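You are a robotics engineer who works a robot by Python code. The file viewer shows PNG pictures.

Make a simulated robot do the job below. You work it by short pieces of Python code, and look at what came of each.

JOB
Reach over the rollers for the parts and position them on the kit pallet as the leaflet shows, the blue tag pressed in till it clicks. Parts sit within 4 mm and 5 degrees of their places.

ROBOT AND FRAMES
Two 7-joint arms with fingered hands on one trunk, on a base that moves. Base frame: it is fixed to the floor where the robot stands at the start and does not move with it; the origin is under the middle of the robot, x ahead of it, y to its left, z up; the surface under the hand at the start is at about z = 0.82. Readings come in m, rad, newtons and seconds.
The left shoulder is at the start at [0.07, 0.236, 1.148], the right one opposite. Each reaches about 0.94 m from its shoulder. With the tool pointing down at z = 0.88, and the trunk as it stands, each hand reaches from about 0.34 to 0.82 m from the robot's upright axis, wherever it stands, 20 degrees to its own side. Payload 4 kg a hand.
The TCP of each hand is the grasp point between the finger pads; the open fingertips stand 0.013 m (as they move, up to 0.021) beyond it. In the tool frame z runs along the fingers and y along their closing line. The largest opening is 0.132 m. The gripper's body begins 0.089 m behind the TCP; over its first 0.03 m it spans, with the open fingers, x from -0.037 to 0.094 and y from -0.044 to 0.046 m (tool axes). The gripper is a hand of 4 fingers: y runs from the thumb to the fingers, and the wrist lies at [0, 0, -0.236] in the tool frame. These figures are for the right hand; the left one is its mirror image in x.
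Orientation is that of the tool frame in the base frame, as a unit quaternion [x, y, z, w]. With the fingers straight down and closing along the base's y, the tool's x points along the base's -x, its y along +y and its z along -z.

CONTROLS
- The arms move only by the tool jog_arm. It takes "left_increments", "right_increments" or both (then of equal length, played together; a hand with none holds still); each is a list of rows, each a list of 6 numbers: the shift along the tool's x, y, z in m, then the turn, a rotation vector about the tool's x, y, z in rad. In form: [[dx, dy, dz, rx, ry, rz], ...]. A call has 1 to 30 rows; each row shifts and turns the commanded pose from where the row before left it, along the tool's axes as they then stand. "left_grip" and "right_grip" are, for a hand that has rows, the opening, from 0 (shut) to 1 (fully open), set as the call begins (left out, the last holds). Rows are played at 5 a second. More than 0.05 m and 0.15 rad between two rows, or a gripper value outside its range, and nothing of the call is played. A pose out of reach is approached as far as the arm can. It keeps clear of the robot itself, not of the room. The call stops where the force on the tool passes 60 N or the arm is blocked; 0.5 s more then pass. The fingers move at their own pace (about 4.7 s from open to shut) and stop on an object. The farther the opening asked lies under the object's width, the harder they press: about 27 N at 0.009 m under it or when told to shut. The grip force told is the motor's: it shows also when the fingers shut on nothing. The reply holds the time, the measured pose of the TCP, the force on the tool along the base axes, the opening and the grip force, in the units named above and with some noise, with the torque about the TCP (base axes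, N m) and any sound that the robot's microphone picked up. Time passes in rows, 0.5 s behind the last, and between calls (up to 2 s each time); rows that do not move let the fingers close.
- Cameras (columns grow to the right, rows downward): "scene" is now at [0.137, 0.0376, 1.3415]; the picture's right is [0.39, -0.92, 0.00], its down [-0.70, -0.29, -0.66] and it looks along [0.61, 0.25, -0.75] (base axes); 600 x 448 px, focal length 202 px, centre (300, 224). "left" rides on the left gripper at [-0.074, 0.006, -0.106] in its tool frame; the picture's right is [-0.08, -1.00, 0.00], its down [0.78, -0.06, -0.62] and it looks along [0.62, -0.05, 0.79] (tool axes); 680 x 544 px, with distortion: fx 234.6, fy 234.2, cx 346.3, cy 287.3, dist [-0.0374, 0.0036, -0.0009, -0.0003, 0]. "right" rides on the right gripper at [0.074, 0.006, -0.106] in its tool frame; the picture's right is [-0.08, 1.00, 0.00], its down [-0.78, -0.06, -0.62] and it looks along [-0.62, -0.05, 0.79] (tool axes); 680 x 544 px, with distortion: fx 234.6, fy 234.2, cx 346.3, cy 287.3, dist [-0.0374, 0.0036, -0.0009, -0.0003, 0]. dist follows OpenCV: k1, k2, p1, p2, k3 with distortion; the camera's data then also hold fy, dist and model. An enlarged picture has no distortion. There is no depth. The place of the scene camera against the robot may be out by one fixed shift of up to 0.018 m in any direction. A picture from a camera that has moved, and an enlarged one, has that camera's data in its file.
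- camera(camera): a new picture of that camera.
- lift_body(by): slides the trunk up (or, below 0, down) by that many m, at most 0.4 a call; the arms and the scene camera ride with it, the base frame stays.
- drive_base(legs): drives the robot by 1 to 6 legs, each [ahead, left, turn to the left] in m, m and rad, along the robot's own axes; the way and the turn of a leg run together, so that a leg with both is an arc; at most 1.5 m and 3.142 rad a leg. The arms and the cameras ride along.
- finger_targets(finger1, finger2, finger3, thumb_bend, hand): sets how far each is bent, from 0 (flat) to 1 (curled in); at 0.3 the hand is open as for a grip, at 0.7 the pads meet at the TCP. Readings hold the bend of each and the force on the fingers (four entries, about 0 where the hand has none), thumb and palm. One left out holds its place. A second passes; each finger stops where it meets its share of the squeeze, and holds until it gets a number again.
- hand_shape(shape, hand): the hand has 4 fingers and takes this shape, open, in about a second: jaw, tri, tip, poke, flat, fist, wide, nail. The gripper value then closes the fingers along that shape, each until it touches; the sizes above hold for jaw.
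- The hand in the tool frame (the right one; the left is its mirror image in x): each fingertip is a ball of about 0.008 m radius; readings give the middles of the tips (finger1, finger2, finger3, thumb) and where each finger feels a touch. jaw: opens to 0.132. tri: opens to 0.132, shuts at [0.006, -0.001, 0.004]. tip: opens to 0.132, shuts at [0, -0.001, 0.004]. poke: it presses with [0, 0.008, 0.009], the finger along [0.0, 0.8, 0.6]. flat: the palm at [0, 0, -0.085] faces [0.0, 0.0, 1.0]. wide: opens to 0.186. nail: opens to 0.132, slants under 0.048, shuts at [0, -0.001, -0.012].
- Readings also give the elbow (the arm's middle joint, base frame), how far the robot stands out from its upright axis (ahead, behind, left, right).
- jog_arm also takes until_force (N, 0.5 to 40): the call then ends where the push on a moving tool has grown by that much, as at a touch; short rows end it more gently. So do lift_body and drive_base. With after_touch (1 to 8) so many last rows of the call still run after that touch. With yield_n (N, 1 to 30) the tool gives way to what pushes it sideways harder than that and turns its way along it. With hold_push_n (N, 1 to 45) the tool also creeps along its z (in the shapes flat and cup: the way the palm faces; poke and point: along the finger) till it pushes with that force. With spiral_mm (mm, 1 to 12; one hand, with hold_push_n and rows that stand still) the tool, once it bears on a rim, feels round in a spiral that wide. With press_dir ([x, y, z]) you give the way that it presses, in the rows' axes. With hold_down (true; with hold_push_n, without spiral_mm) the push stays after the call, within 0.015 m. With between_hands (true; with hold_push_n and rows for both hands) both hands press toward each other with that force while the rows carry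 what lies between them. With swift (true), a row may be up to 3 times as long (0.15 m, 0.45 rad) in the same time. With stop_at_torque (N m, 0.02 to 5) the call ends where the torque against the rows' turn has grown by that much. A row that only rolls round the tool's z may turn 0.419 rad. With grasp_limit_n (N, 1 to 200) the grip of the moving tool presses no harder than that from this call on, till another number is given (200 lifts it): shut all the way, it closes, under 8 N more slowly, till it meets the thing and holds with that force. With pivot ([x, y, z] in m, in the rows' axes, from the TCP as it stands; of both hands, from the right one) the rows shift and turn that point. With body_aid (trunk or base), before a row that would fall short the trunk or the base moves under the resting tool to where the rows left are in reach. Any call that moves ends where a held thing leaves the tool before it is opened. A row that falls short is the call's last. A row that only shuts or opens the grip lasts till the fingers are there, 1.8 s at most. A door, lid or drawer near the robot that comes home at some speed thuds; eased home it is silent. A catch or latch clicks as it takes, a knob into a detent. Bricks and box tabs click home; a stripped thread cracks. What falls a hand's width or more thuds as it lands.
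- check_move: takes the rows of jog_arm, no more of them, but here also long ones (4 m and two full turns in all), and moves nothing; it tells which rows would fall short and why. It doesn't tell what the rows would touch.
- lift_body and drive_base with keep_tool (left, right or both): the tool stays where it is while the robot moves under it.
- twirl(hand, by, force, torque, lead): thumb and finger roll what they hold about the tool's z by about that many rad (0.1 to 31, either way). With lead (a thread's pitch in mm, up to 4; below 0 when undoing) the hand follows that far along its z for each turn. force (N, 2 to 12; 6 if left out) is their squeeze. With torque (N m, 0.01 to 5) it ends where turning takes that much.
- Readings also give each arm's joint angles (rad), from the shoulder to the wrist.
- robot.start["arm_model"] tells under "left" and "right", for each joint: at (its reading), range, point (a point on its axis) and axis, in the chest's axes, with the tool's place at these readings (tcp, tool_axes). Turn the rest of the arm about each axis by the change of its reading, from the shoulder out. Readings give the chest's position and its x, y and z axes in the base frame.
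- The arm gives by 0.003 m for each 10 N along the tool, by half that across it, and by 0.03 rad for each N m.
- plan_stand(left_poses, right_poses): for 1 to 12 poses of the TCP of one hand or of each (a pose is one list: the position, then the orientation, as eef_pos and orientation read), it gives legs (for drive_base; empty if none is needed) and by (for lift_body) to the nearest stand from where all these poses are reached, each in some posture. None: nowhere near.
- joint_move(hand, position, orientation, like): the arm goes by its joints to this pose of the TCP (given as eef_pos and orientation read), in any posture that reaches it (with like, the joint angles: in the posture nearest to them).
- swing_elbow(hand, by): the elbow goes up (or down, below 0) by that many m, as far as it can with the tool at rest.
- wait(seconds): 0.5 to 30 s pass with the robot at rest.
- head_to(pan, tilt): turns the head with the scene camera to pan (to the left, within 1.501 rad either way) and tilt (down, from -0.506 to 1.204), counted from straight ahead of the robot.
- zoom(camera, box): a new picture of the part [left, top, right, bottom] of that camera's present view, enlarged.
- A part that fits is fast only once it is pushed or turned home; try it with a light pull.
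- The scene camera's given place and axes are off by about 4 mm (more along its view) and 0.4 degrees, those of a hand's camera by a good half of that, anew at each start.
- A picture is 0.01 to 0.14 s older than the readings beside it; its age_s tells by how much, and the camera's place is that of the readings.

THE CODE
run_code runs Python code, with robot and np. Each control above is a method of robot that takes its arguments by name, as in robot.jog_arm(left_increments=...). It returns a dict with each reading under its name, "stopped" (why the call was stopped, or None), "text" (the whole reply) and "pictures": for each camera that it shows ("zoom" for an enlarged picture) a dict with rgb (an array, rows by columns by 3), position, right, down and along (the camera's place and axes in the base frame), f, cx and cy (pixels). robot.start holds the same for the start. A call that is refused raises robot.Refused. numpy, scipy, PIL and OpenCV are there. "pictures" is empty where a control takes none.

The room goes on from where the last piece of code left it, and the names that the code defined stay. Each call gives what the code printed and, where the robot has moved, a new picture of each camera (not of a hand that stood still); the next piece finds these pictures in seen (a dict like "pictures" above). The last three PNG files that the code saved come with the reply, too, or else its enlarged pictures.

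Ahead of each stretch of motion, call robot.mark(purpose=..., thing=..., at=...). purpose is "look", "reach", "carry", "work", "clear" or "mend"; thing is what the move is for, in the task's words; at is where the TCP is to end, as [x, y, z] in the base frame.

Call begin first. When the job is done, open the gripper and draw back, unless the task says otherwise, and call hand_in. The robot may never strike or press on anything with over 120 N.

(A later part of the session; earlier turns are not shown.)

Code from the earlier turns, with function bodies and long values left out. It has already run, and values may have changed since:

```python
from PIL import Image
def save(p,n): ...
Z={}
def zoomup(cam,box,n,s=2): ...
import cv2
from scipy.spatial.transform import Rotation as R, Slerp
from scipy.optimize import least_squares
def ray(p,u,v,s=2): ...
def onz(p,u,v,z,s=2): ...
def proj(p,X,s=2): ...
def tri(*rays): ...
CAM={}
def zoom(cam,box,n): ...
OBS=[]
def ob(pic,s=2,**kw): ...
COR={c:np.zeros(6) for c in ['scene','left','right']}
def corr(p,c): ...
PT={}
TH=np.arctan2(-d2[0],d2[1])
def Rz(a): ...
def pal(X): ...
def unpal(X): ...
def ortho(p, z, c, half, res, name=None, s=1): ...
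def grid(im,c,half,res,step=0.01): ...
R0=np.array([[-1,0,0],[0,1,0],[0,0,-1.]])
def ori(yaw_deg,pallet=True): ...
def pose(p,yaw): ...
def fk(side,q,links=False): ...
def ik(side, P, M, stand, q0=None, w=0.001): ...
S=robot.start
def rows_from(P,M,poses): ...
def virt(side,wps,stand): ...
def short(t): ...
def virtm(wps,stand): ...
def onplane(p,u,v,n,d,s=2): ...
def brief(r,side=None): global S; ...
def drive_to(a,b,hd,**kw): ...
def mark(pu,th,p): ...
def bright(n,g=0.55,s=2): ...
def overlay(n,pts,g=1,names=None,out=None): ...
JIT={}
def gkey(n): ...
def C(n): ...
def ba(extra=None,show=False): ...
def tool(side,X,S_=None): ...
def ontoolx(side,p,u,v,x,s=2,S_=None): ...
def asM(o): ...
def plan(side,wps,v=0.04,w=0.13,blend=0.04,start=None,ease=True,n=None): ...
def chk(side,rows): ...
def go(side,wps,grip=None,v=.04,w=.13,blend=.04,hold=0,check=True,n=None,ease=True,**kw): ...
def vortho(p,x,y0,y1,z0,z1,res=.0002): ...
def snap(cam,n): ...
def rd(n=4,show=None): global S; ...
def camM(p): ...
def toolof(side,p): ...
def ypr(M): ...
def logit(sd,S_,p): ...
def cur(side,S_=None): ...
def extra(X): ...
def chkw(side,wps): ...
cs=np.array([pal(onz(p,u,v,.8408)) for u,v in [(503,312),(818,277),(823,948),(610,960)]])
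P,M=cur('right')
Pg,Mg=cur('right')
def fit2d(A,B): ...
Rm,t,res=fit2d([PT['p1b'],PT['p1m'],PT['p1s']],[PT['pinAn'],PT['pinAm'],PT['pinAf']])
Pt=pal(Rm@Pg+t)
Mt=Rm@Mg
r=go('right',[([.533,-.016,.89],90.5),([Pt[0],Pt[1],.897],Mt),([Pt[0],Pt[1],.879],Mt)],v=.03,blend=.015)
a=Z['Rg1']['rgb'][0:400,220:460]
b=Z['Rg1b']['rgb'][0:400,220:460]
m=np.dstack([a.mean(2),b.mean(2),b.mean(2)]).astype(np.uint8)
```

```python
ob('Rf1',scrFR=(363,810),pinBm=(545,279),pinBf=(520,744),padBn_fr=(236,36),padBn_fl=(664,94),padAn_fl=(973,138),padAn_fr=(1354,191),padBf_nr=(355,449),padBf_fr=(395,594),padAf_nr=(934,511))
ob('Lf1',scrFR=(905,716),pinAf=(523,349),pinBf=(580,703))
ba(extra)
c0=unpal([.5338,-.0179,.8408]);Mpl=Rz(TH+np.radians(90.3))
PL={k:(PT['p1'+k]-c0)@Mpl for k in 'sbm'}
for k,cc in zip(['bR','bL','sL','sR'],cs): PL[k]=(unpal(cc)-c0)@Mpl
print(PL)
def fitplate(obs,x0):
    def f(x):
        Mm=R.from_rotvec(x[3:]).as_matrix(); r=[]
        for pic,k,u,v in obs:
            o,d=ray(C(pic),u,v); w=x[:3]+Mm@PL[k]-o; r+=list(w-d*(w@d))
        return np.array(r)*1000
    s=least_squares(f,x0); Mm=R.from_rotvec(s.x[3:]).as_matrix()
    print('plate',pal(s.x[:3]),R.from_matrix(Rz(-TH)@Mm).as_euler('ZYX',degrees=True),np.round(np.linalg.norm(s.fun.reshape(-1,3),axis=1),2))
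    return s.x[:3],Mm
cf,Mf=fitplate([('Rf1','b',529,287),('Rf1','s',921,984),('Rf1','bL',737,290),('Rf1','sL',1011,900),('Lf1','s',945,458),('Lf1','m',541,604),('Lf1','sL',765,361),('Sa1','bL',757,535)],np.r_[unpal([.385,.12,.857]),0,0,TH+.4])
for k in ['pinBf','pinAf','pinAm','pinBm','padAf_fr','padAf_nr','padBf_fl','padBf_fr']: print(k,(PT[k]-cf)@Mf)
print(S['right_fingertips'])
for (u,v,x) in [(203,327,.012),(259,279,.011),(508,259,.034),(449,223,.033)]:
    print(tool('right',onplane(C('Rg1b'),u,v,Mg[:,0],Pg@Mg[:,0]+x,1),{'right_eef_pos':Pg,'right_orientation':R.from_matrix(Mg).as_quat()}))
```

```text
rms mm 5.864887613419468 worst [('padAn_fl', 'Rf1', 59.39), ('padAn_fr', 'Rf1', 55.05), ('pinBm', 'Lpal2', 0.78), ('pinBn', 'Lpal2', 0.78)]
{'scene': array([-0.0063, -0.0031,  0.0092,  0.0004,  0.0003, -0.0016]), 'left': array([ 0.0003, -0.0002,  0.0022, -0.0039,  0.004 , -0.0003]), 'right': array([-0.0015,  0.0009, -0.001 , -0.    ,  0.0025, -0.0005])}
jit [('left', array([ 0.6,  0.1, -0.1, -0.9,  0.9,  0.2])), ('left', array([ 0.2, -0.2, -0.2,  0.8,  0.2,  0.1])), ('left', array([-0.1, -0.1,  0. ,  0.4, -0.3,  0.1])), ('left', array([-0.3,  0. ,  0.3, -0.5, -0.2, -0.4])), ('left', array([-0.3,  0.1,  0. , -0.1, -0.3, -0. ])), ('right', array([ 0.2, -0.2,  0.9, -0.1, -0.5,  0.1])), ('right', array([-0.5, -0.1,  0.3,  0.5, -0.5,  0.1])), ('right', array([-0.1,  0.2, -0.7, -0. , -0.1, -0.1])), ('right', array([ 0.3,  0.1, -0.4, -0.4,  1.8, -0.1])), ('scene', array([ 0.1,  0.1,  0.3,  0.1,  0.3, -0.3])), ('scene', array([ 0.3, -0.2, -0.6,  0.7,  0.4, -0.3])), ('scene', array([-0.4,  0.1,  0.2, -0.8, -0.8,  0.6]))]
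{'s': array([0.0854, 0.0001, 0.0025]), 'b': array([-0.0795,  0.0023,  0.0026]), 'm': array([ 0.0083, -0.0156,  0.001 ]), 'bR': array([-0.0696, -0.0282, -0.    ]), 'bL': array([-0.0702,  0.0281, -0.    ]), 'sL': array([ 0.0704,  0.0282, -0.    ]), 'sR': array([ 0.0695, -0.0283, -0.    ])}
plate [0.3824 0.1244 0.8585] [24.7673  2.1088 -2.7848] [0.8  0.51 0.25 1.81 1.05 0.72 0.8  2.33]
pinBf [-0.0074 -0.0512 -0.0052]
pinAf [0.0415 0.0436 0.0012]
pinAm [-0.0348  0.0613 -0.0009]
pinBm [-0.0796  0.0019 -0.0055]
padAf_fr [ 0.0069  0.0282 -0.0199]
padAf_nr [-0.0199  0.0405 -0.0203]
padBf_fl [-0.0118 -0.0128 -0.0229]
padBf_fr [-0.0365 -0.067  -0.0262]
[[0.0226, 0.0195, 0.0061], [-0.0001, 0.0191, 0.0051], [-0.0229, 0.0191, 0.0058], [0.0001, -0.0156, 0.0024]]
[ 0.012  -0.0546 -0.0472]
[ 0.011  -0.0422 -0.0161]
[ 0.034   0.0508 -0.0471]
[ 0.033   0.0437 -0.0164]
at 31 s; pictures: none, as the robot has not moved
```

```python
OBS[:]=[o for o in OBS if not(o[1]=='Rf1' and o[0] in('padAn_fl','padAn_fr'))]
ob('Rf1',padAn_fr=(973,138),padAn_fl=(1354,191)); ba(extra)
from scipy.ndimage import map_coordinates, gaussian_filter1d
# pockets in plate axes (x0,x1,y0,y1), first guess from the top view
def bx(u0,u1,v0,v1):
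    f=lambda u,v:(unpal([.5735-v*.00016,.092-u*.00016,.8408])-c0)@Mpl
    A=f(u1,v0);B=f(u0,v1); return [A[0],B[0],A[1],B[1]]
POCK=[bx(257,364,115,198),bx(417,551,120,222),bx(270,353,240,372),bx(406,502,276,384),bx(851,973,112,221),bx(1025,1147,111,195),bx(827,1061,261,381),bx(1101,1222,346,387)]
EDG=[]  # axis, value, from, to, sign (bright side along +axis)
for x0,x1,y0,y1 in POCK:
    m=.0035
    if y1-y0>.009: EDG+=[[0,x0,y0+m,y1-m,-1],[0,x1,y0+m,y1-m,1]]
    EDG+=[[1,y0,x0+m,x1-m,-1],[1,y1,x0+m,x1-m,1]]
def edge_obs(pic,c,Mm,rng=.0022):
    p=C(pic); g=(p['rgb'].astype(float).mean(2)); out=[]
    ts=np.linspace(-rng,rng,89)
    for i,(ax,val,a,b,sg) in enumerate(EDG):
        for w in np.linspace(a,b,3):
            L=np.zeros((len(ts),3));L[:,ax]=val+ts;L[:,1-ax]=w
            uv=proj(p,c+L@Mm.T,1)
            if uv.min()<2 or uv[:,0].max()>g.shape[1]-2 or uv[:,1].max()>g.shape[0]-2: continue
            pr=map_coordinates(g,[uv[:,1]-.5,uv[:,0]-.5],order=1)
            pxs=np.linalg.norm(uv[-1]-uv[0])/len(ts)
            d=sg*gaussian_filter1d(pr,max(1,.9/pxs),order=1,mode='nearest'); j=d.argmax()
            if 6<j<len(ts)-7 and sg*(pr[j+6:].mean()-pr[:j-5].mean())>22: out.append((pic,i,uv[j,0],uv[j,1]))
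    return out
def edge_res(obs,c,Mm):
    r=[]
    for (o,d),i in obs:
        ol=(o-c)@Mm; dl=d@Mm; X=ol-dl*ol[2]/dl[2]; r.append(X[EDG[i][0]]-EDG[i][1])
    return np.array(r)*1000
def plate_fit(pics,c,Mm,it=3,flat=False,prior=None):
    for _ in range(it):
        obs=[]
        for pic in pics:
            p=C(pic); obs+=[(ray(p,u,v,1),i) for _,i,u,v in edge_obs(pic,c,Mm)]
        mask=np.array([1,1,0,0,0,1.]) if flat else np.ones(6)
        s=least_squares(lambda x:np.r_[edge_res(obs,c+(x*mask)[:3],R.from_rotvec((x*mask)[3:]).as_matrix()@Mm),x],np.zeros(6),loss='cauchy',f_scale=.2,x_scale=1e-3)
        x=s.x*mask; c=c+x[:3]; Mm=R.from_rotvec(x[3:]).as_matrix()@Mm
    print(pics,'n',len(obs),'med',round(float(np.median(np.abs(s.fun[:-6]))),3),'plate',pal(c),R.from_matrix(Rz(-TH)@Mm).as_euler('ZYX',degrees=True))
    return c,Mm
c0=unpal([.5338,-.0179,.8408])
for _ in range(2):
    obs=[(ray(C(pic),u,v,1),i) for pp in ['Rq1','Rplates'] for pic,i,u,v in edge_obs(pp,c0,Mpl)]
    rr=edge_res(obs,c0,Mpl); ii=np.array([i for _,i in obs])
    for i in range(len(EDG)):
        if (ii==i).any(): EDG[i][1]+=rr[ii==i].mean()/1000
for pp in [['Rq1'],['Rplates'],['Rg1'],['Rg1b'],['Rg1big','Rg1small'],['Rq1','Rplates','Rg1','parts']]: plate_fit(pp,c0,Mpl)
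for pp in [['Rf1'],['Rf1','Lf1'],['Rf1','Lf1','Sa1']]: cf2,Mf2=plate_fit(pp,cf,Mf)
for k in ['pinBf','pinAf','pinAm','pinBm','padAf_fr','padAf_nr','padBf_fl','padBf_fr']: print(k,(PT[k]-cf2)@Mf2)
```

```text
rms mm 0.24806564872993683 worst [('pinBn', 'Lpal2', 0.79), ('pinBm', 'Lpal2', 0.79), ('pinAf', 'Sh3', 0.59), ('scrFL', 'Sp1', 0.54)]
{'scene': array([-0.0059, -0.0029,  0.0087,  0.0006, -0.0004, -0.0018]), 'left': array([ 0.    , -0.0002,  0.0022, -0.0039,  0.0044, -0.0007]), 'right': array([-0.0019,  0.0008, -0.0012, -0.0001,  0.0036, -0.0006])}
jit [('left', array([ 0.7,  0. , -0.1, -0.8,  0.9,  0.2])), ('left', array([ 0.2, -0.1, -0.2,  0.6,  0.1,  0.1])), ('left', array([-0.1, -0.1,  0. ,  0.6, -0.2,  0.1])), ('left', array([-0.3,  0.1,  0.3, -0.5, -0.1, -0.4])), ('left', array([-0.4,  0.1,  0. , -0.1, -0.4, -0. ])), ('right', array([ 0.2, -0.2,  0.5,  0. ,  0.3,  0.4])), ('right', array([-0.4, -0. ,  0.3,  0.4, -0.8,  0. ])), ('right', array([-0.2,  0.3, -0.5, -0.3, -0.4, -0.1])), ('right', array([ 0.3, -0. , -0.3, -0.1,  1.3, -0.3])), ('scene', array([ 0. ,  0.1,  0.3,  0.1,  0.3, -0.3])), ('scene', array([ 0.3, -0.2, -0.6,  0.7,  0.3, -0.3])), ('scene', array([-0.3,  0.1,  0.2, -0.7, -0.7,  0.5]))]
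['Rq1'] n 90 med 0.047 plate [ 0.5336 -0.0178  0.841 ] [90.2961  0.1293  0.0692]
['Rplates'] n 90 med 0.047 plate [ 0.534  -0.0181  0.8409] [90.3444 -0.2123  0.0406]
['Rg1'] n 90 med 0.086 plate [ 0.5336 -0.0164  0.8405] [90.2354  0.1059 -0.0632]
['Rg1b'] n 90 med 0.095 plate [ 0.534  -0.0165  0.8405] [90.2712  0.1307 -0.1483]
['Rg1big', 'Rg1small'] n 61 med 0.106 plate [ 0.534  -0.0167  0.8406] [90.2837 -0.1196  0.0855]
['Rq1', 'Rplates', 'Rg1', 'parts'] n 360 med 0.202 plate [ 0.5336 -0.0181  0.841 ] [90.2947 -0.382   0.1449]
['Rf1'] n 79 med 0.049 plate [0.3821 0.1243 0.8588] [25.2046  1.3949 -2.8344]
['Rf1', 'Lf1'] n 143 med 0.101 plate [0.3825 0.1242 0.8582] [25.3181  1.1725 -3.0093]
['Rf1', 'Lf1', 'Sa1'] n 170 med 0.1 plate [0.3824 0.1242 0.8582] [25.3258  1.1652 -3.0057]
pinBf [-0.0079 -0.0512 -0.0052]
pinAf [0.0419 0.0433 0.0008]
pinAm [-0.0343  0.0616  0.    ]
pinBm [-0.0798  0.0026 -0.0041]
padAf_fr [ 0.0068  0.0283 -0.0199]
padAf_nr [-0.02    0.0408 -0.0198]
padBf_fl [-0.0124 -0.0127 -0.0227]
padBf_fr [-0.0376 -0.0667 -0.0258]
at 31 s; pictures: none, as the robot has not moved
```

```python
Mh=Mf2@R0; G=cf2+Mf2@[-.0255,.001,-.0055]; G0=G+Mf2@[0,0,.028]
print(pal(G),ypr(Mh))
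mark('mend','first plate',pal(G))
r=go('right',[(pal(G0),Mh)],grip=.065/.132,n=7)
zoom('right',[200,20,480,400],'Rf2');overlay('Rf2',[v for k,v in PT.items() if k[:3] in('pin','pad','scr')],.7)
c3,M3=plate_fit(['Rf2'],cf2,Mf2)
P,M=cur('right');print((P-c3)@M3,R.from_matrix(M3.T@M@R0).as_euler('ZYX',degrees=True),r['right_fingertips'])
```

```text
[0.359  0.1139 0.8531] [25.3258  1.1652 -3.0057]
rows 7
t 32.8 stopped None
right pal [0.359  0.1163 0.8802] ypr [25.38  1.07 -3.11] F [-0.2  0.4 -0.7] T [-0.01 -0.02  0.01] w 0.064 gf 0.0 ff [0.1, 0.0, 0.1, 0.1, 0.0, 0.1] q [2.084, 0.384, -1.96, 2.269, -1.189, 0.246, 1.251]
chest [-0.0017  0.2587  1.1488] [-0.0577, 0.2485, 0.072]
["right joints allow a turn about the tool's z of: [1.745, -4.363]"]
['Rf2'] n 90 med 0.05 plate [0.3833 0.125  0.8581] [25.2135  1.3157 -2.7408]
[-0.0262  0.0014  0.0217] [ 0.1506 -0.2529 -0.3778] [[0.0235, 0.0404, 0.0052], [0.0001, 0.0405, 0.0054], [-0.023, 0.0403, 0.0067], [0.0005, -0.0417, 0.0038]]
at 33 s; pictures: scene, right, Rf2.png
```

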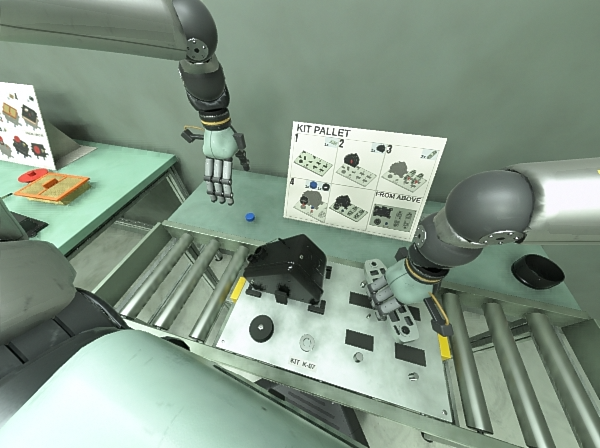

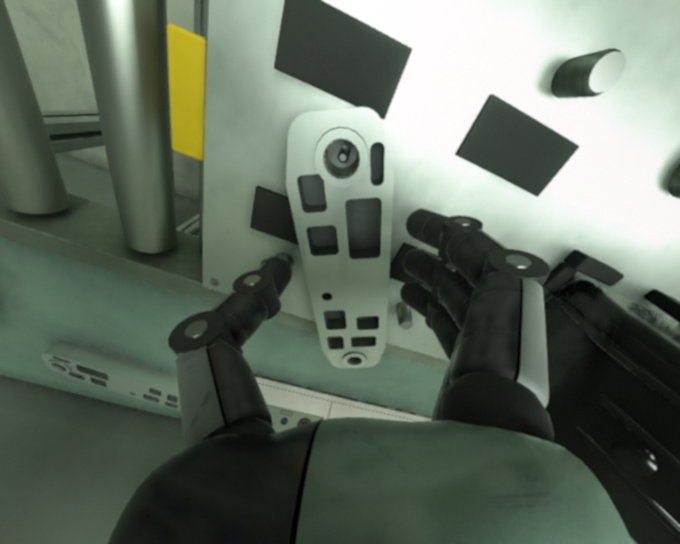

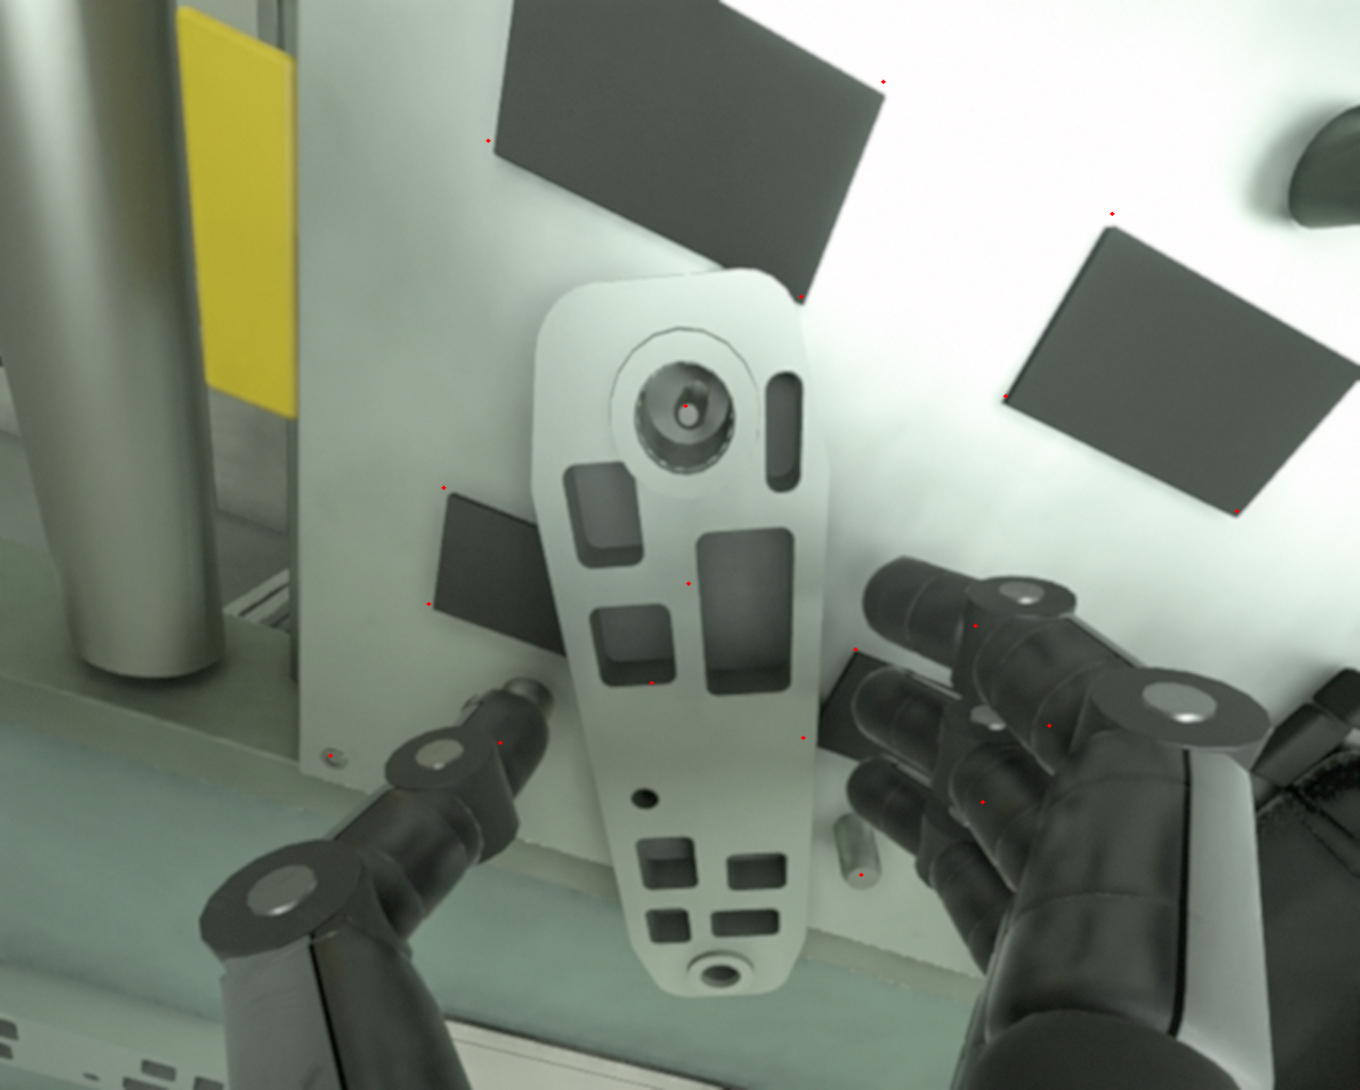

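```python
d=M3@(np.array([-.0255,.001,-.0055])-(P-c3)@M3)
r=go('right',[(pal(P+d),M)],v=.005,until_force=4)
if r['stopped'] is None:
    r=robot.jog_arm(right_increments=[[0.]*6],right_grip=0.0,grasp_limit_n=18); brief(r,'right'); print(r['right_fingertips'])
def inhand(n,guess=None):
    global PH
    zoom('right',[200,0,480,400],n); P,M=toolof('right',Z[n])
    c,Mm=guess or (P+M@PH[0],M@PH[1])
    c,Mm=plate_fit([n],c,Mm,it=4); PH=((c-P)@M,M.T@Mm)
    print('in hand',PH[0],R.from_matrix(R0@PH[1]).as_euler('ZYX',degrees=True)); return c,Mm
c4,M4=inhand('Rf3',(c3,M3))
```

```text
rows 8
t 35.0 stopped stopped in row 8 (right hand): the force on the tool changed by as much as was asked; the commanded pose now lies on the row's line, as far along as the tool got
right pal [0.3615 0.1153 0.8569] ypr [25.36  1.07 -3.1 ] F [-0.1 -0.4  0. ] T [-0.   -0.05 -0.01] w 0.0644 gf 0.1 ff [0.0, 0.0, 0.1, 0.0, 0.0, 0.0] q [2.03, 0.372, -1.991, 2.255, -1.176, 0.178, 1.241]
chest [-0.0016  0.2588  1.1488] [-0.0577, 0.2485, 0.072]
["right joints allow a turn about the tool's z of: [1.745, -4.363]", "stopped in row 8 (right hand): the force on the tool changed by as much as was asked; the commanded pose now lies on the row's line, as far along as the tool got"]
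['Rf3'] n 90 med 0.05 plate [0.3838 0.1252 0.8591] [25.2493  1.3524 -2.8003]
in hand [-0.0244 -0.0008 -0.0026] [-0.097   0.2881  0.2969]
at 35 s; pictures: scene, right, Rf3.png
```

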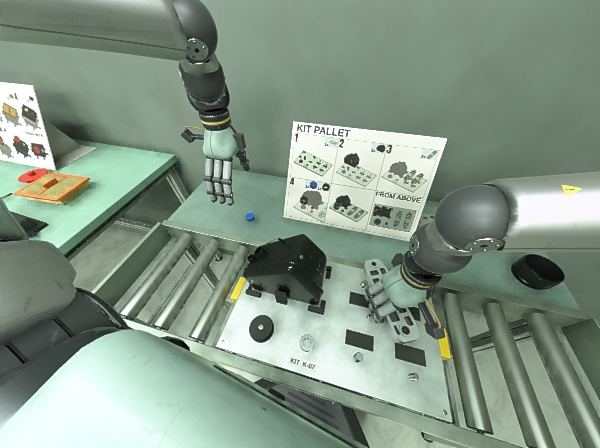

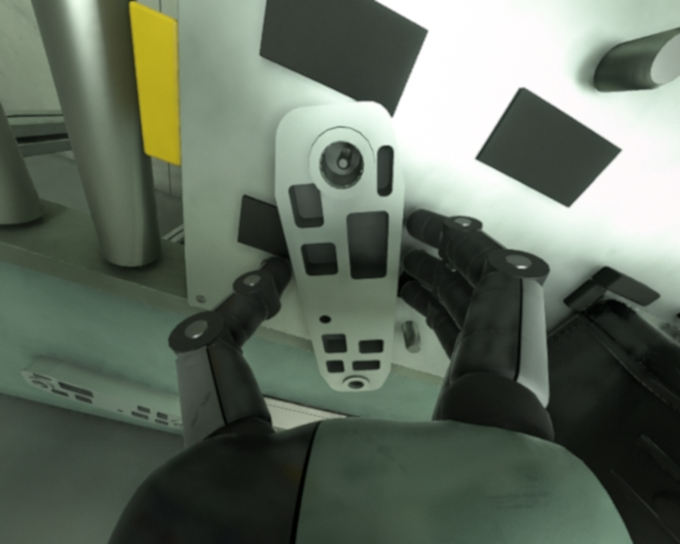

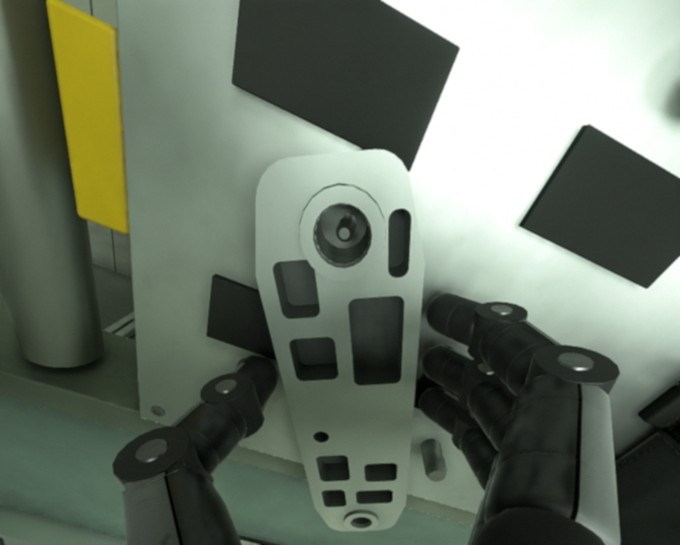

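```python
def oriE(y,p,r): return Rz(TH)@R.from_euler('ZYX',[y,p,r],degrees=True).as_matrix()@R0
P,M=cur('right'); piv=np.array([-.023,.04,.006]); Mn=oriE(25.3,-2.9,-.6)
Pn=P+M@piv-Mn@piv+M4@[-.0013,0,0]
r=go('right',[(pal(Pn),Mn)],n=4,until_force=4)
c4,M4=inhand('Rf3',(c3,M3))
P,M=cur('right');print([(P+M@t-c4)@M4 for t in np.array(r['right_fingertips'])])
```

```text
rows 4
t 36.3 stopped None
right pal [0.3573 0.1132 0.8521] ypr [25.21 -2.94 -0.47] F [-1.6 -0.1  1.3] T [ 0.07  0.03 -0.03] w 0.0644 gf 0.1 ff [0.0, 0.0, 1.6, 0.0, 0.0, 0.1] q [2.016, 0.45, -1.995, 2.316, -1.134, 0.096, 1.234]
chest [-0.0017  0.2585  1.1488] [-0.0577, 0.2485, 0.072]
['right_touch: [-, -, [-0.0182, 0.0402, 0.0148], -]', "right joints allow a turn about the tool's z of: [1.745, -4.189]"]
['Rf3'] n 90 med 0.051 plate [0.382  0.1245 0.8577] [25.2019  1.3792 -2.844 ]
in hand [-0.0274 -0.0003 -0.0042] [ 0.0245  4.3147 -2.3733]
[array([-0.05  ,  0.0412, -0.0115]), array([-0.0267,  0.0413, -0.0099]), array([-0.0034,  0.0411, -0.0077]), array([-0.0272, -0.0409, -0.0118])]
at 36 s; pictures: scene, right, Rf3.png
```

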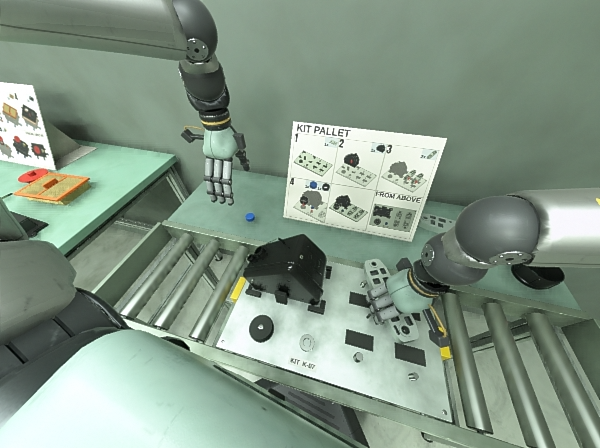

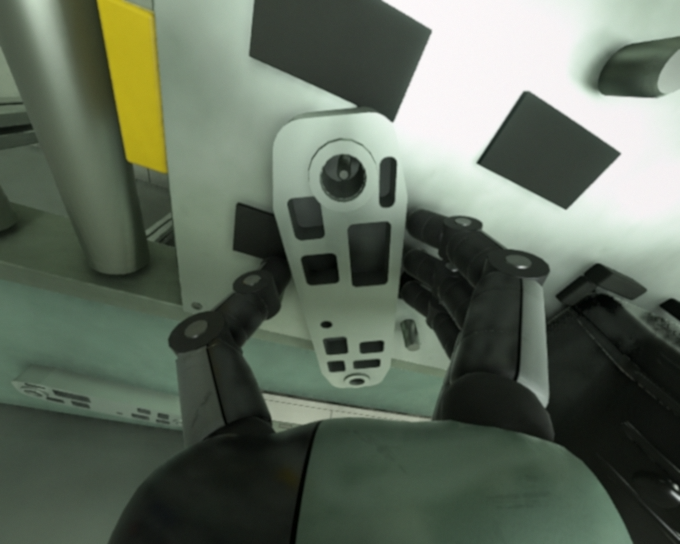

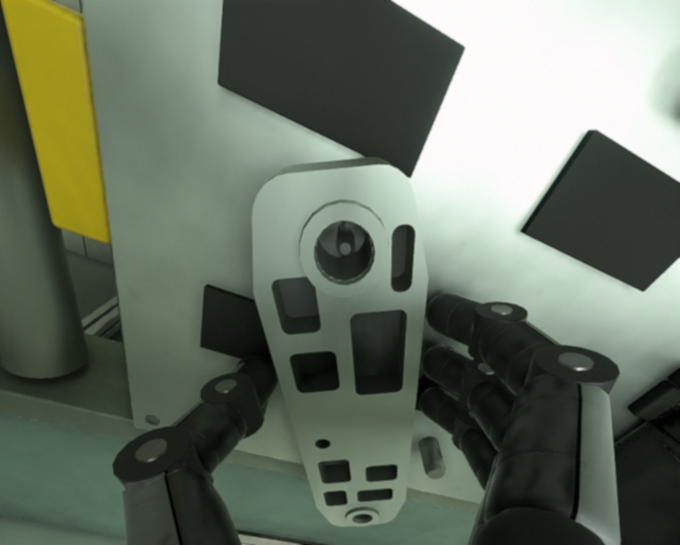

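```python
r=robot.jog_arm(right_increments=[[0,0,-.0005,0,0,0]]+[[0.]*6]*4,right_grip=0.0,grasp_limit_n=18); brief(r,'right'); print(r['right_fingertips'])
c4,M4=inhand('Rf4')
if min(r['right_finger forces'][:3])>2:
    r=robot.jog_arm(right_increments=[[0,0,-.004,0,0,0]]*2+[[0.]*6]*3); brief(r,'right'); print(r['right_fingertips'])
    c4,M4=inhand('Rf5')
```

```text
t 38.2 stopped None
right pal [0.3578 0.1143 0.8538] ypr [25.2  -2.92 -0.6 ] F [ 0.4 -0.7  0.1] T [ 0.03 -0.03 -0.02] w 0.0506 gf 18.8 ff [5.6, 5.7, 5.3, 0.1, 17.4, 0.1] q [2.016, 0.447, -1.993, 2.314, -1.134, 0.096, 1.236]
chest [-0.0015  0.2585  1.1488] [-0.0577, 0.2485, 0.072]
['right_touch: [[0.0224, 0.027, 0.0053], [-0.0008, 0.0277, 0.0051], [-0.0228, 0.0267, 0.0048], [0.0002, -0.0298, 0.0042]]', "right joints allow a turn about the tool's z of: [1.745, -4.189]"]
[[0.0227, 0.0319, 0.0051], [-0.0001, 0.033, 0.0054], [-0.0236, 0.0324, 0.0048], [-0.0003, -0.0364, 0.0026]]
['Rf4'] n 90 med 0.051 plate [0.3822 0.1248 0.8595] [25.2636  1.3214 -2.9925]
in hand [-0.0268 -0.001  -0.0044] [ 0.1104  4.2368 -2.3846]
t 39.5 stopped None
right pal [0.3581 0.1126 0.8605] ypr [25.16 -2.82 -0.56] F [ 0.4 -0.1 -4.5] T [-0.03  0.09  0.01] w 0.0506 gf 18.3 ff [5.9, 5.9, 5.4, 0.0, 16.9, 0.0] q [2.032, 0.454, -1.979, 2.32, -1.143, 0.12, 1.239]
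chest [-0.0014  0.2585  1.1488] [-0.0577, 0.2485, 0.072]
['right_touch: [[0.023, 0.0274, 0.0051], [0.0004, 0.0266, 0.0054], [-0.0234, 0.0267, 0.0058], [-0.0002, -0.0288, 0.0041]]', "right joints allow a turn about the tool's z of: [1.745, -4.189]"]
[[0.0227, 0.0319, 0.0051], [-0.0001, 0.033, 0.0054], [-0.0236, 0.0324, 0.0048], [-0.0003, -0.0364, 0.0026]]
['Rf5'] n 90 med 0.054 plate [0.3828 0.1233 0.8652] [25.2637  3.2546 -2.9156]
in hand [-0.0271 -0.0009 -0.0034] [ 0.1683  6.07   -2.3507]
at 40 s; pictures: scene, right, Rf4.png, Rf5.png
```

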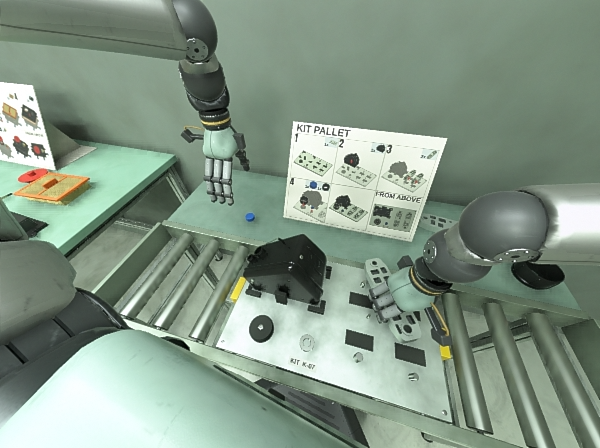

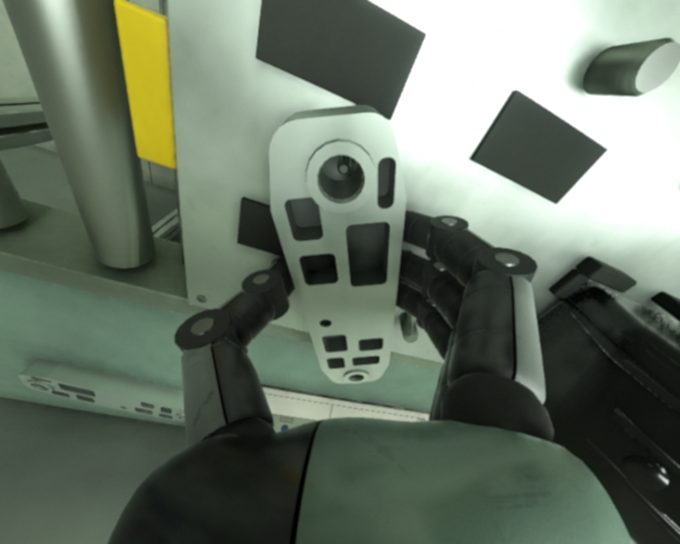

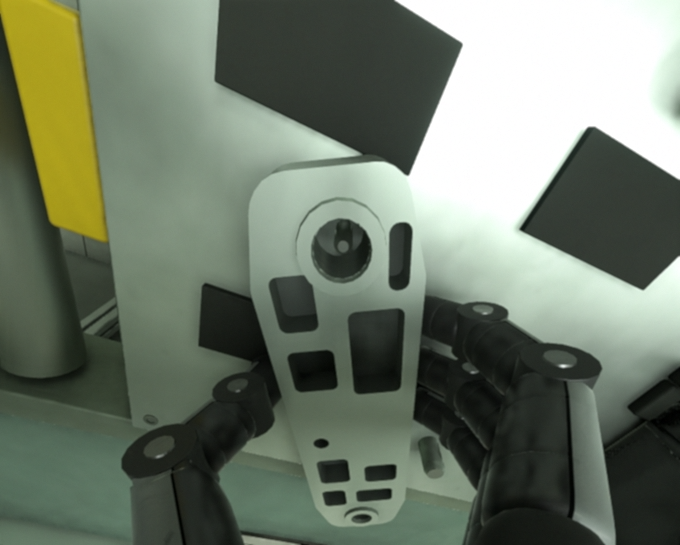

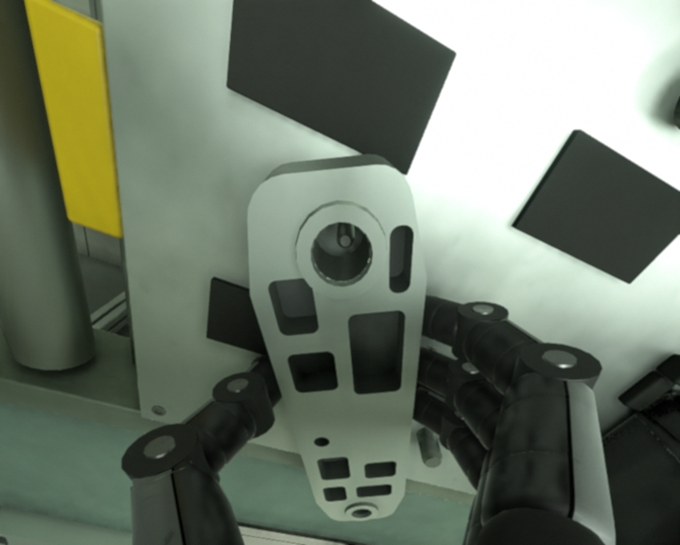

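```python
r=robot.wait(seconds=1.0); brief(r,'right'); c4,M4=inhand('Rf6')
```

```text
t 40.5 stopped None
right pal [0.3581 0.1128 0.8606] ypr [25.18 -2.89 -0.59] F [ 1.2  0.  -3.9] T [-0.05  0.12  0.02] w 0.0506 gf 18.2 ff [5.9, 6.0, 5.2, 0.0, 17.0, 0.1] q [2.032, 0.454, -1.979, 2.321, -1.143, 0.119, 1.239]
chest [-0.0014  0.2585  1.1488] [-0.0577, 0.2485, 0.072]
['right_touch: [[0.0233, 0.0268, 0.0052], [-0.0001, 0.0277, 0.0047], [-0.023, 0.0268, 0.0049], [-0.001, -0.0292, 0.0038]]']
['Rf6'] n 90 med 0.053 plate [0.3828 0.1234 0.8654] [25.2788  3.1747 -2.9505]
in hand [-0.0271 -0.0009 -0.0034] [ 0.1655  6.0668 -2.3566]
at 41 s; pictures: scene, Rf6.png
```

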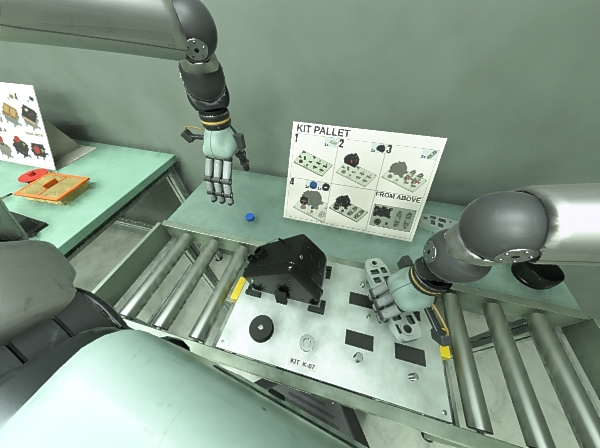

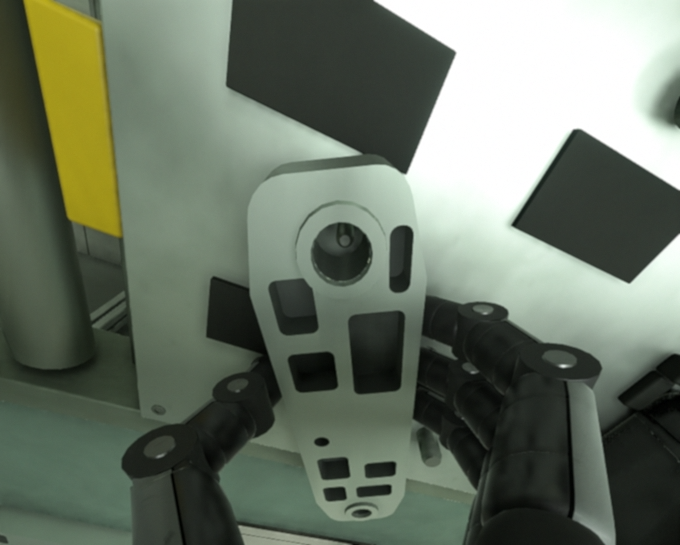

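```python
rs={k:[] for k in 'sbm'}
for pic in ['Rq1','Rplates','parts']:
    cc,MM=plate_fit([pic],c0,Mpl,flat=(pic=='parts'))
    for k,pc,u,v in OBS:
        if pc==pic and k[:2]=='p1':
            o,d=ray(C(pic),u,v); rs[k[2]].append(((o-cc)@MM,d@MM))
for k in 'sbm': PL[k],e=tri(*rs[k]); print(k,PL[k],e)
def seat(ks):
    Rm,t,res=fit2d([PL[k] for k in 'bms'],[PT[k] for k in ks]); print(res*1000); return t+[0,0,.8583],Rm
cA,MA=seat(['pinAn','pinAm','pinAf']); cB,MB=seat(['pinBf','pinBm','pinBn']); print(pal(cA),pal(cB))
def hand_for(c,Mm):
    M=Mm@PH[1].T; return (pal(c-M@PH[0]),M)
up=lambda z:np.array([0,0,z])
w1=hand_for(np.r_[c4[:2],.889],Rz(TH+np.radians(25.3))); w2=hand_for(cA+up(.031),MA); w3=hand_for(cA+up(.025),MA)
mark('carry','first plate',hand_for(cA,MA)[0])
r=go('right',[w1,w2,w3],v=.012,w=.06,blend=.004)
c4,M4=inhand('Ra1');overlay('Ra1',[v for k,v in PT.items() if k[:3] in('pin','pad','scr','soc')],.8)
zoom('scene',[325,255,415,385],'Sa2');overlay('Sa2',[v for k,v in PT.items() if k[:3] in('pin','pad','scr','soc')]+[c4+M4@v for v in PL.values()],.8)
```

```text
['Rq1'] n 90 med 0.047 plate [ 0.5336 -0.0178  0.841 ] [90.2961  0.1293  0.0692]
['Rplates'] n 90 med 0.047 plate [ 0.534  -0.0181  0.8409] [90.3444 -0.2123  0.0406]
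['parts'] n 90 med 0.1 plate [ 0.5335 -0.0183  0.8408] [90.2183  0.      0.    ]
s [ 0.0852 -0.0001  0.0024] [0.0002, 0.0003, 0.0004]
b [-0.0796  0.002   0.0027] [0.0004, 0.0004, 0.0004]
m [ 0.0084 -0.0161  0.    ] [0.0001, 0.0001, 0.0002]
[[-0.0189  0.0538]
 [ 0.0114 -0.1248]
 [ 0.0076  0.071 ]]
[[ 0.0378 -0.0115]
 [-0.0669  0.0134]
 [ 0.0291 -0.0019]]
[0.3166 0.1811 0.8583] [0.3176 0.0761 0.8583]
rows 13
t 44.1 stopped None
right pal [0.2891 0.1833 0.8762] ypr [-0.16 -5.98  2.39] F [-0.4 -0.2 -4. ] T [-0.01  0.13  0.05] w 0.0506 gf 18.2 ff [6.0, 5.8, 5.2, 0.0, 17.1, 0.0] q [2.058, 0.237, -1.815, 2.489, -1.138, 0.079, 2.096]
chest [-0.0016  0.259   1.1487] [-0.0577, 0.2485, 0.072]
['right_touch: [[0.0228, 0.0271, 0.0051], [0.0001, 0.0273, 0.0054], [-0.0226, 0.0267, 0.0046], [-0.0009, -0.0289, 0.0045]]', "right joints allow a turn about the tool's z of: [0.873, -5.061]"]
['Ra1'] n 90 med 0.051 plate [0.3157 0.1822 0.8823] [ 0.2501  0.2045 -0.0343]
in hand [-0.0271 -0.0009 -0.0033] [ 0.1555  6.2006 -2.3927]
at 44 s; pictures: scene, right, Ra1.png, Sa2.png
```

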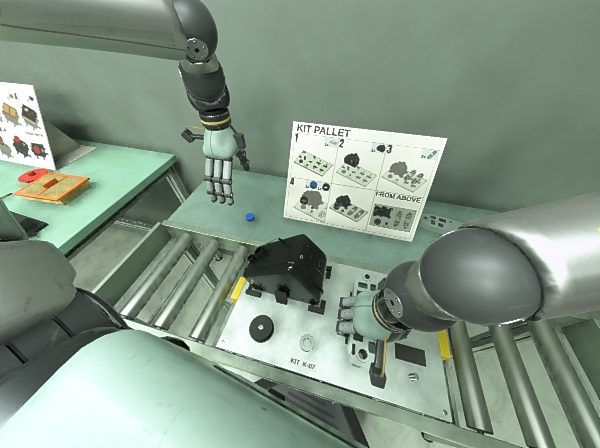

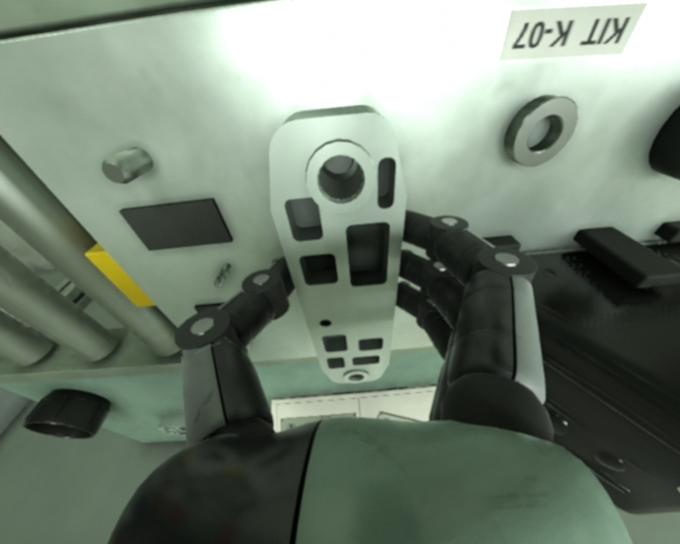

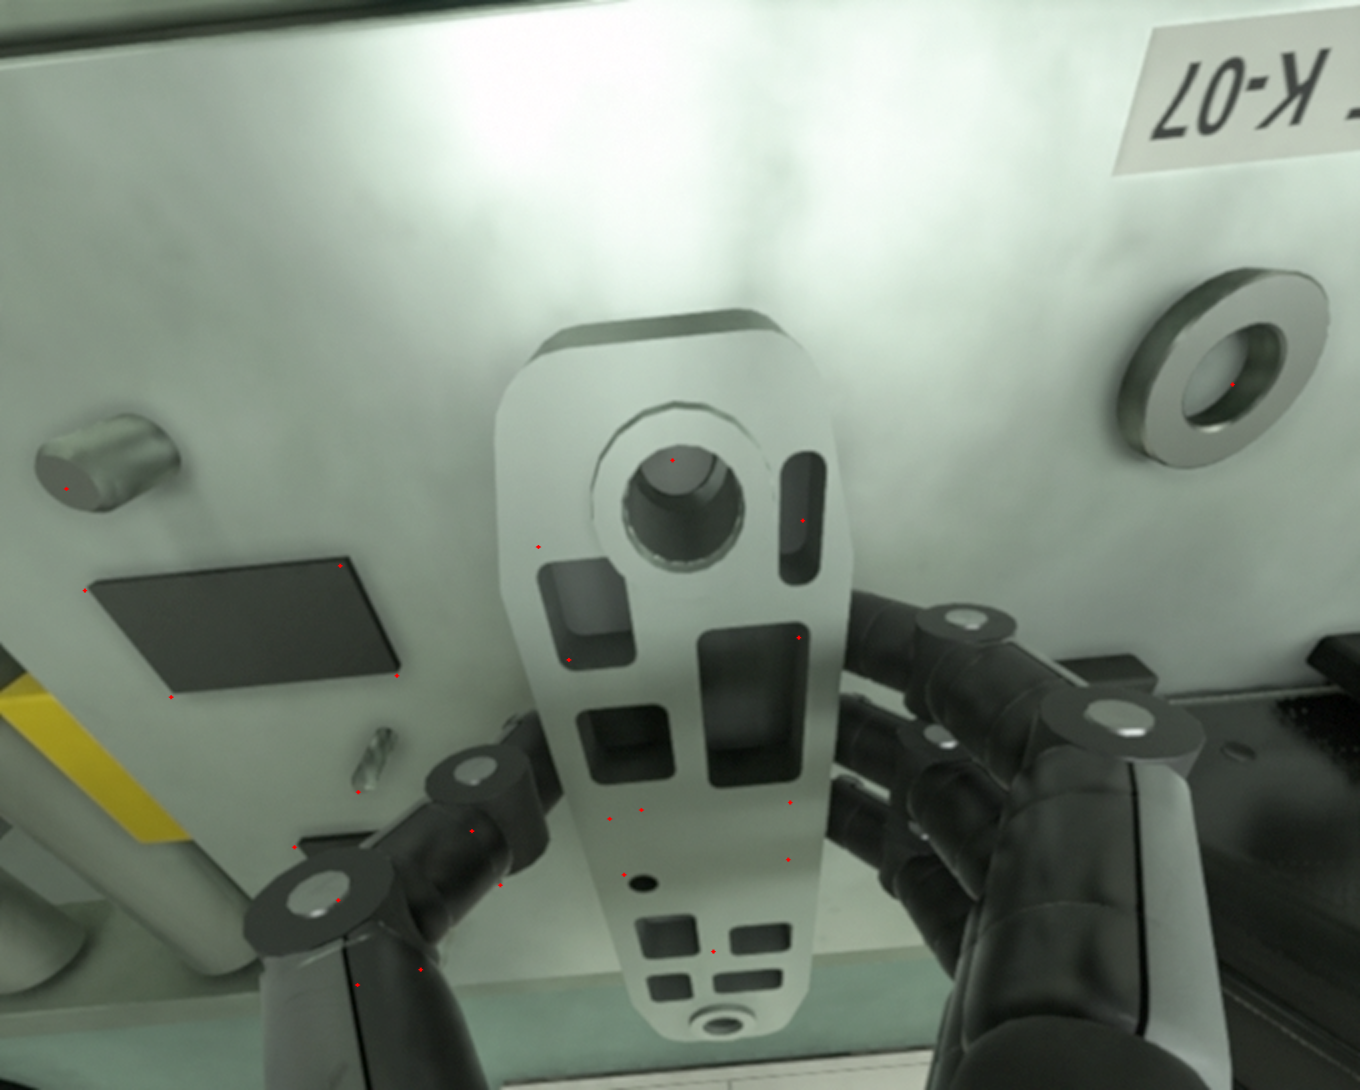

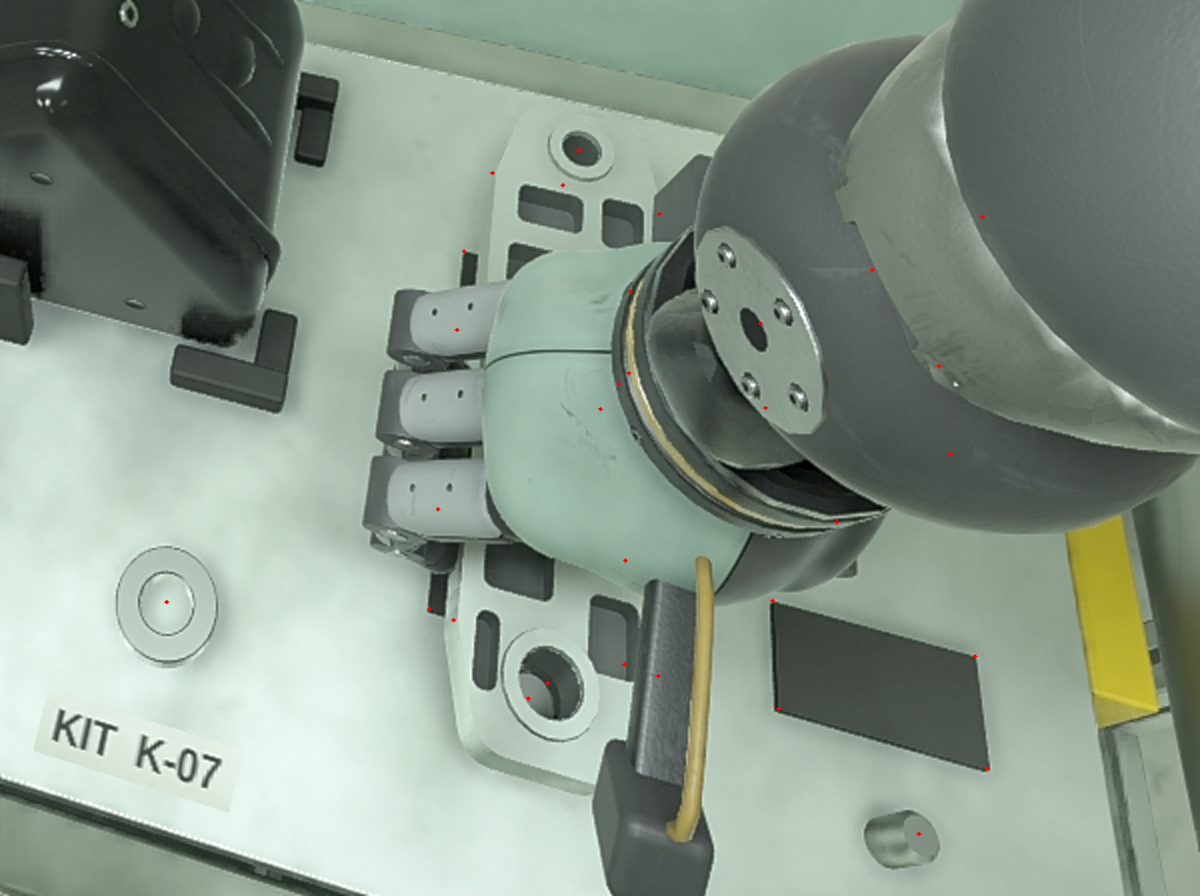

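```python
def resect(pic,**kw):
    g=gkey(pic); js=np.array([.001]*3+[.002]*3)
    def f(x):
        p=corr(Z[pic],COR[CAM[pic]]+x); r=[]
        for k,(u,v) in kw.items():
            o,d=ray(p,u,v); w=PT[k]-o; r+=list((w-d*(w@d))/.00025)
        return np.r_[r,x/js]
    s=least_squares(f,np.zeros(6),x_scale=1e-3,loss='soft_l1'); JIT[g]=s.x
    print('resect',s.x*1000,np.round(np.linalg.norm(s.fun[:-6].reshape(-1,3),axis=1)*.25,2))
resect('Ra1',pinBn=(66,483),sock=(1235,379),padBn_nr=(88,585),padBn_nl=(345,561),padBn_fl=(400,671),padBn_fr=(174,693),pinBm=(361,787),padBf_nr=(298,843),pinAn=(676,456))
c5,M5=plate_fit(['Ra1'],c4,M4)
for k,q in zip('bms',['pinAn','pinAm','pinAf']): print(k,pal(PT[q]-(c5+M5@[PL[k][0],PL[k][1],-.022]))*1000)
resect('Sa2',sock=(166,603),pinBn=(919,833),padBn_fl=(773,602),padBn_fr=(975,658),padBn_nr=(989,770),padBn_nl=(777,710))
for (u,v),q in [((551,683),'pinAn'),((581,148),'pinAf')]: print(pal(PT[q]-onz(C('Sa2'),u,v,c5[2]+.0025))*1000)
```

```text
resect [-0.5339  0.9114 -0.2622 -1.9011 -0.3413 -0.248 ] [0.64 0.05 0.15 0.31 0.09 0.13 0.16 0.26 0.22]
['Ra1'] n 90 med 0.057 plate [0.3163 0.1815 0.8833] [ 0.2397  0.1126 -0.0775]
b [ 0.3036 -0.455  -5.5445]
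m [ 0.3015 -0.3205 -5.6834]
s [ 0.2737 -0.5533 -5.3389]
resect [0.1968 0.1131 0.1932 0.5235 0.0375 0.0495] [0.06 0.54 0.18 0.18 0.33 0.4 ]
[  0.3575  -0.313  -29.8907]
[  0.1768  -0.7903 -30.0062]
at 44 s; pictures: none, as the robot has not moved
```

```python
def rel(side,steps,**kw):
    P,M=cur(side); p=pal(P); w=[]
    for s in steps:
        w.append((p+np.array(s[:3]),(Rz(np.radians(s[3])) if len(s)>3 else np.eye(3))@M))
    return go(side,w,**kw)
r=rel('right',[[.0003,-.0005,-.002],[.0003,-.0005,-.011]],v=.002,blend=.0005,ease=False,until_force=4)
c4,M4=inhand('Ra2')
```

```text
rows 6
t 45.5 stopped None
right pal [0.2891 0.1813 0.8669] ypr [-0.17 -6.    2.42] F [ 2.1  0.6 -3.5] T [0.03 0.08 0.01] w 0.0506 gf 18.1 ff [6.3, 6.0, 5.4, 0.0, 17.2, 0.0] q [2.033, 0.232, -1.84, 2.487, -1.138, 0.04, 2.091]
chest [-0.0015  0.2592  1.1486] [-0.0577, 0.2485, 0.072]
['right_touch: [[0.0235, 0.0264, 0.0058], [-0.0003, 0.027, 0.0054], [-0.0224, 0.0273, 0.0053], [-0.0005, -0.0292, 0.0036]]', "right joints allow a turn about the tool's z of: [0.873, -5.061]"]
['Ra2'] n 90 med 0.053 plate [0.3158 0.1803 0.8729] [ 0.2609  0.3085 -0.1027]
in hand [-0.0271 -0.0008 -0.0032] [ 0.1605  6.3179 -2.4959]
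at 46 s; pictures: scene, right, Ra2.png
```

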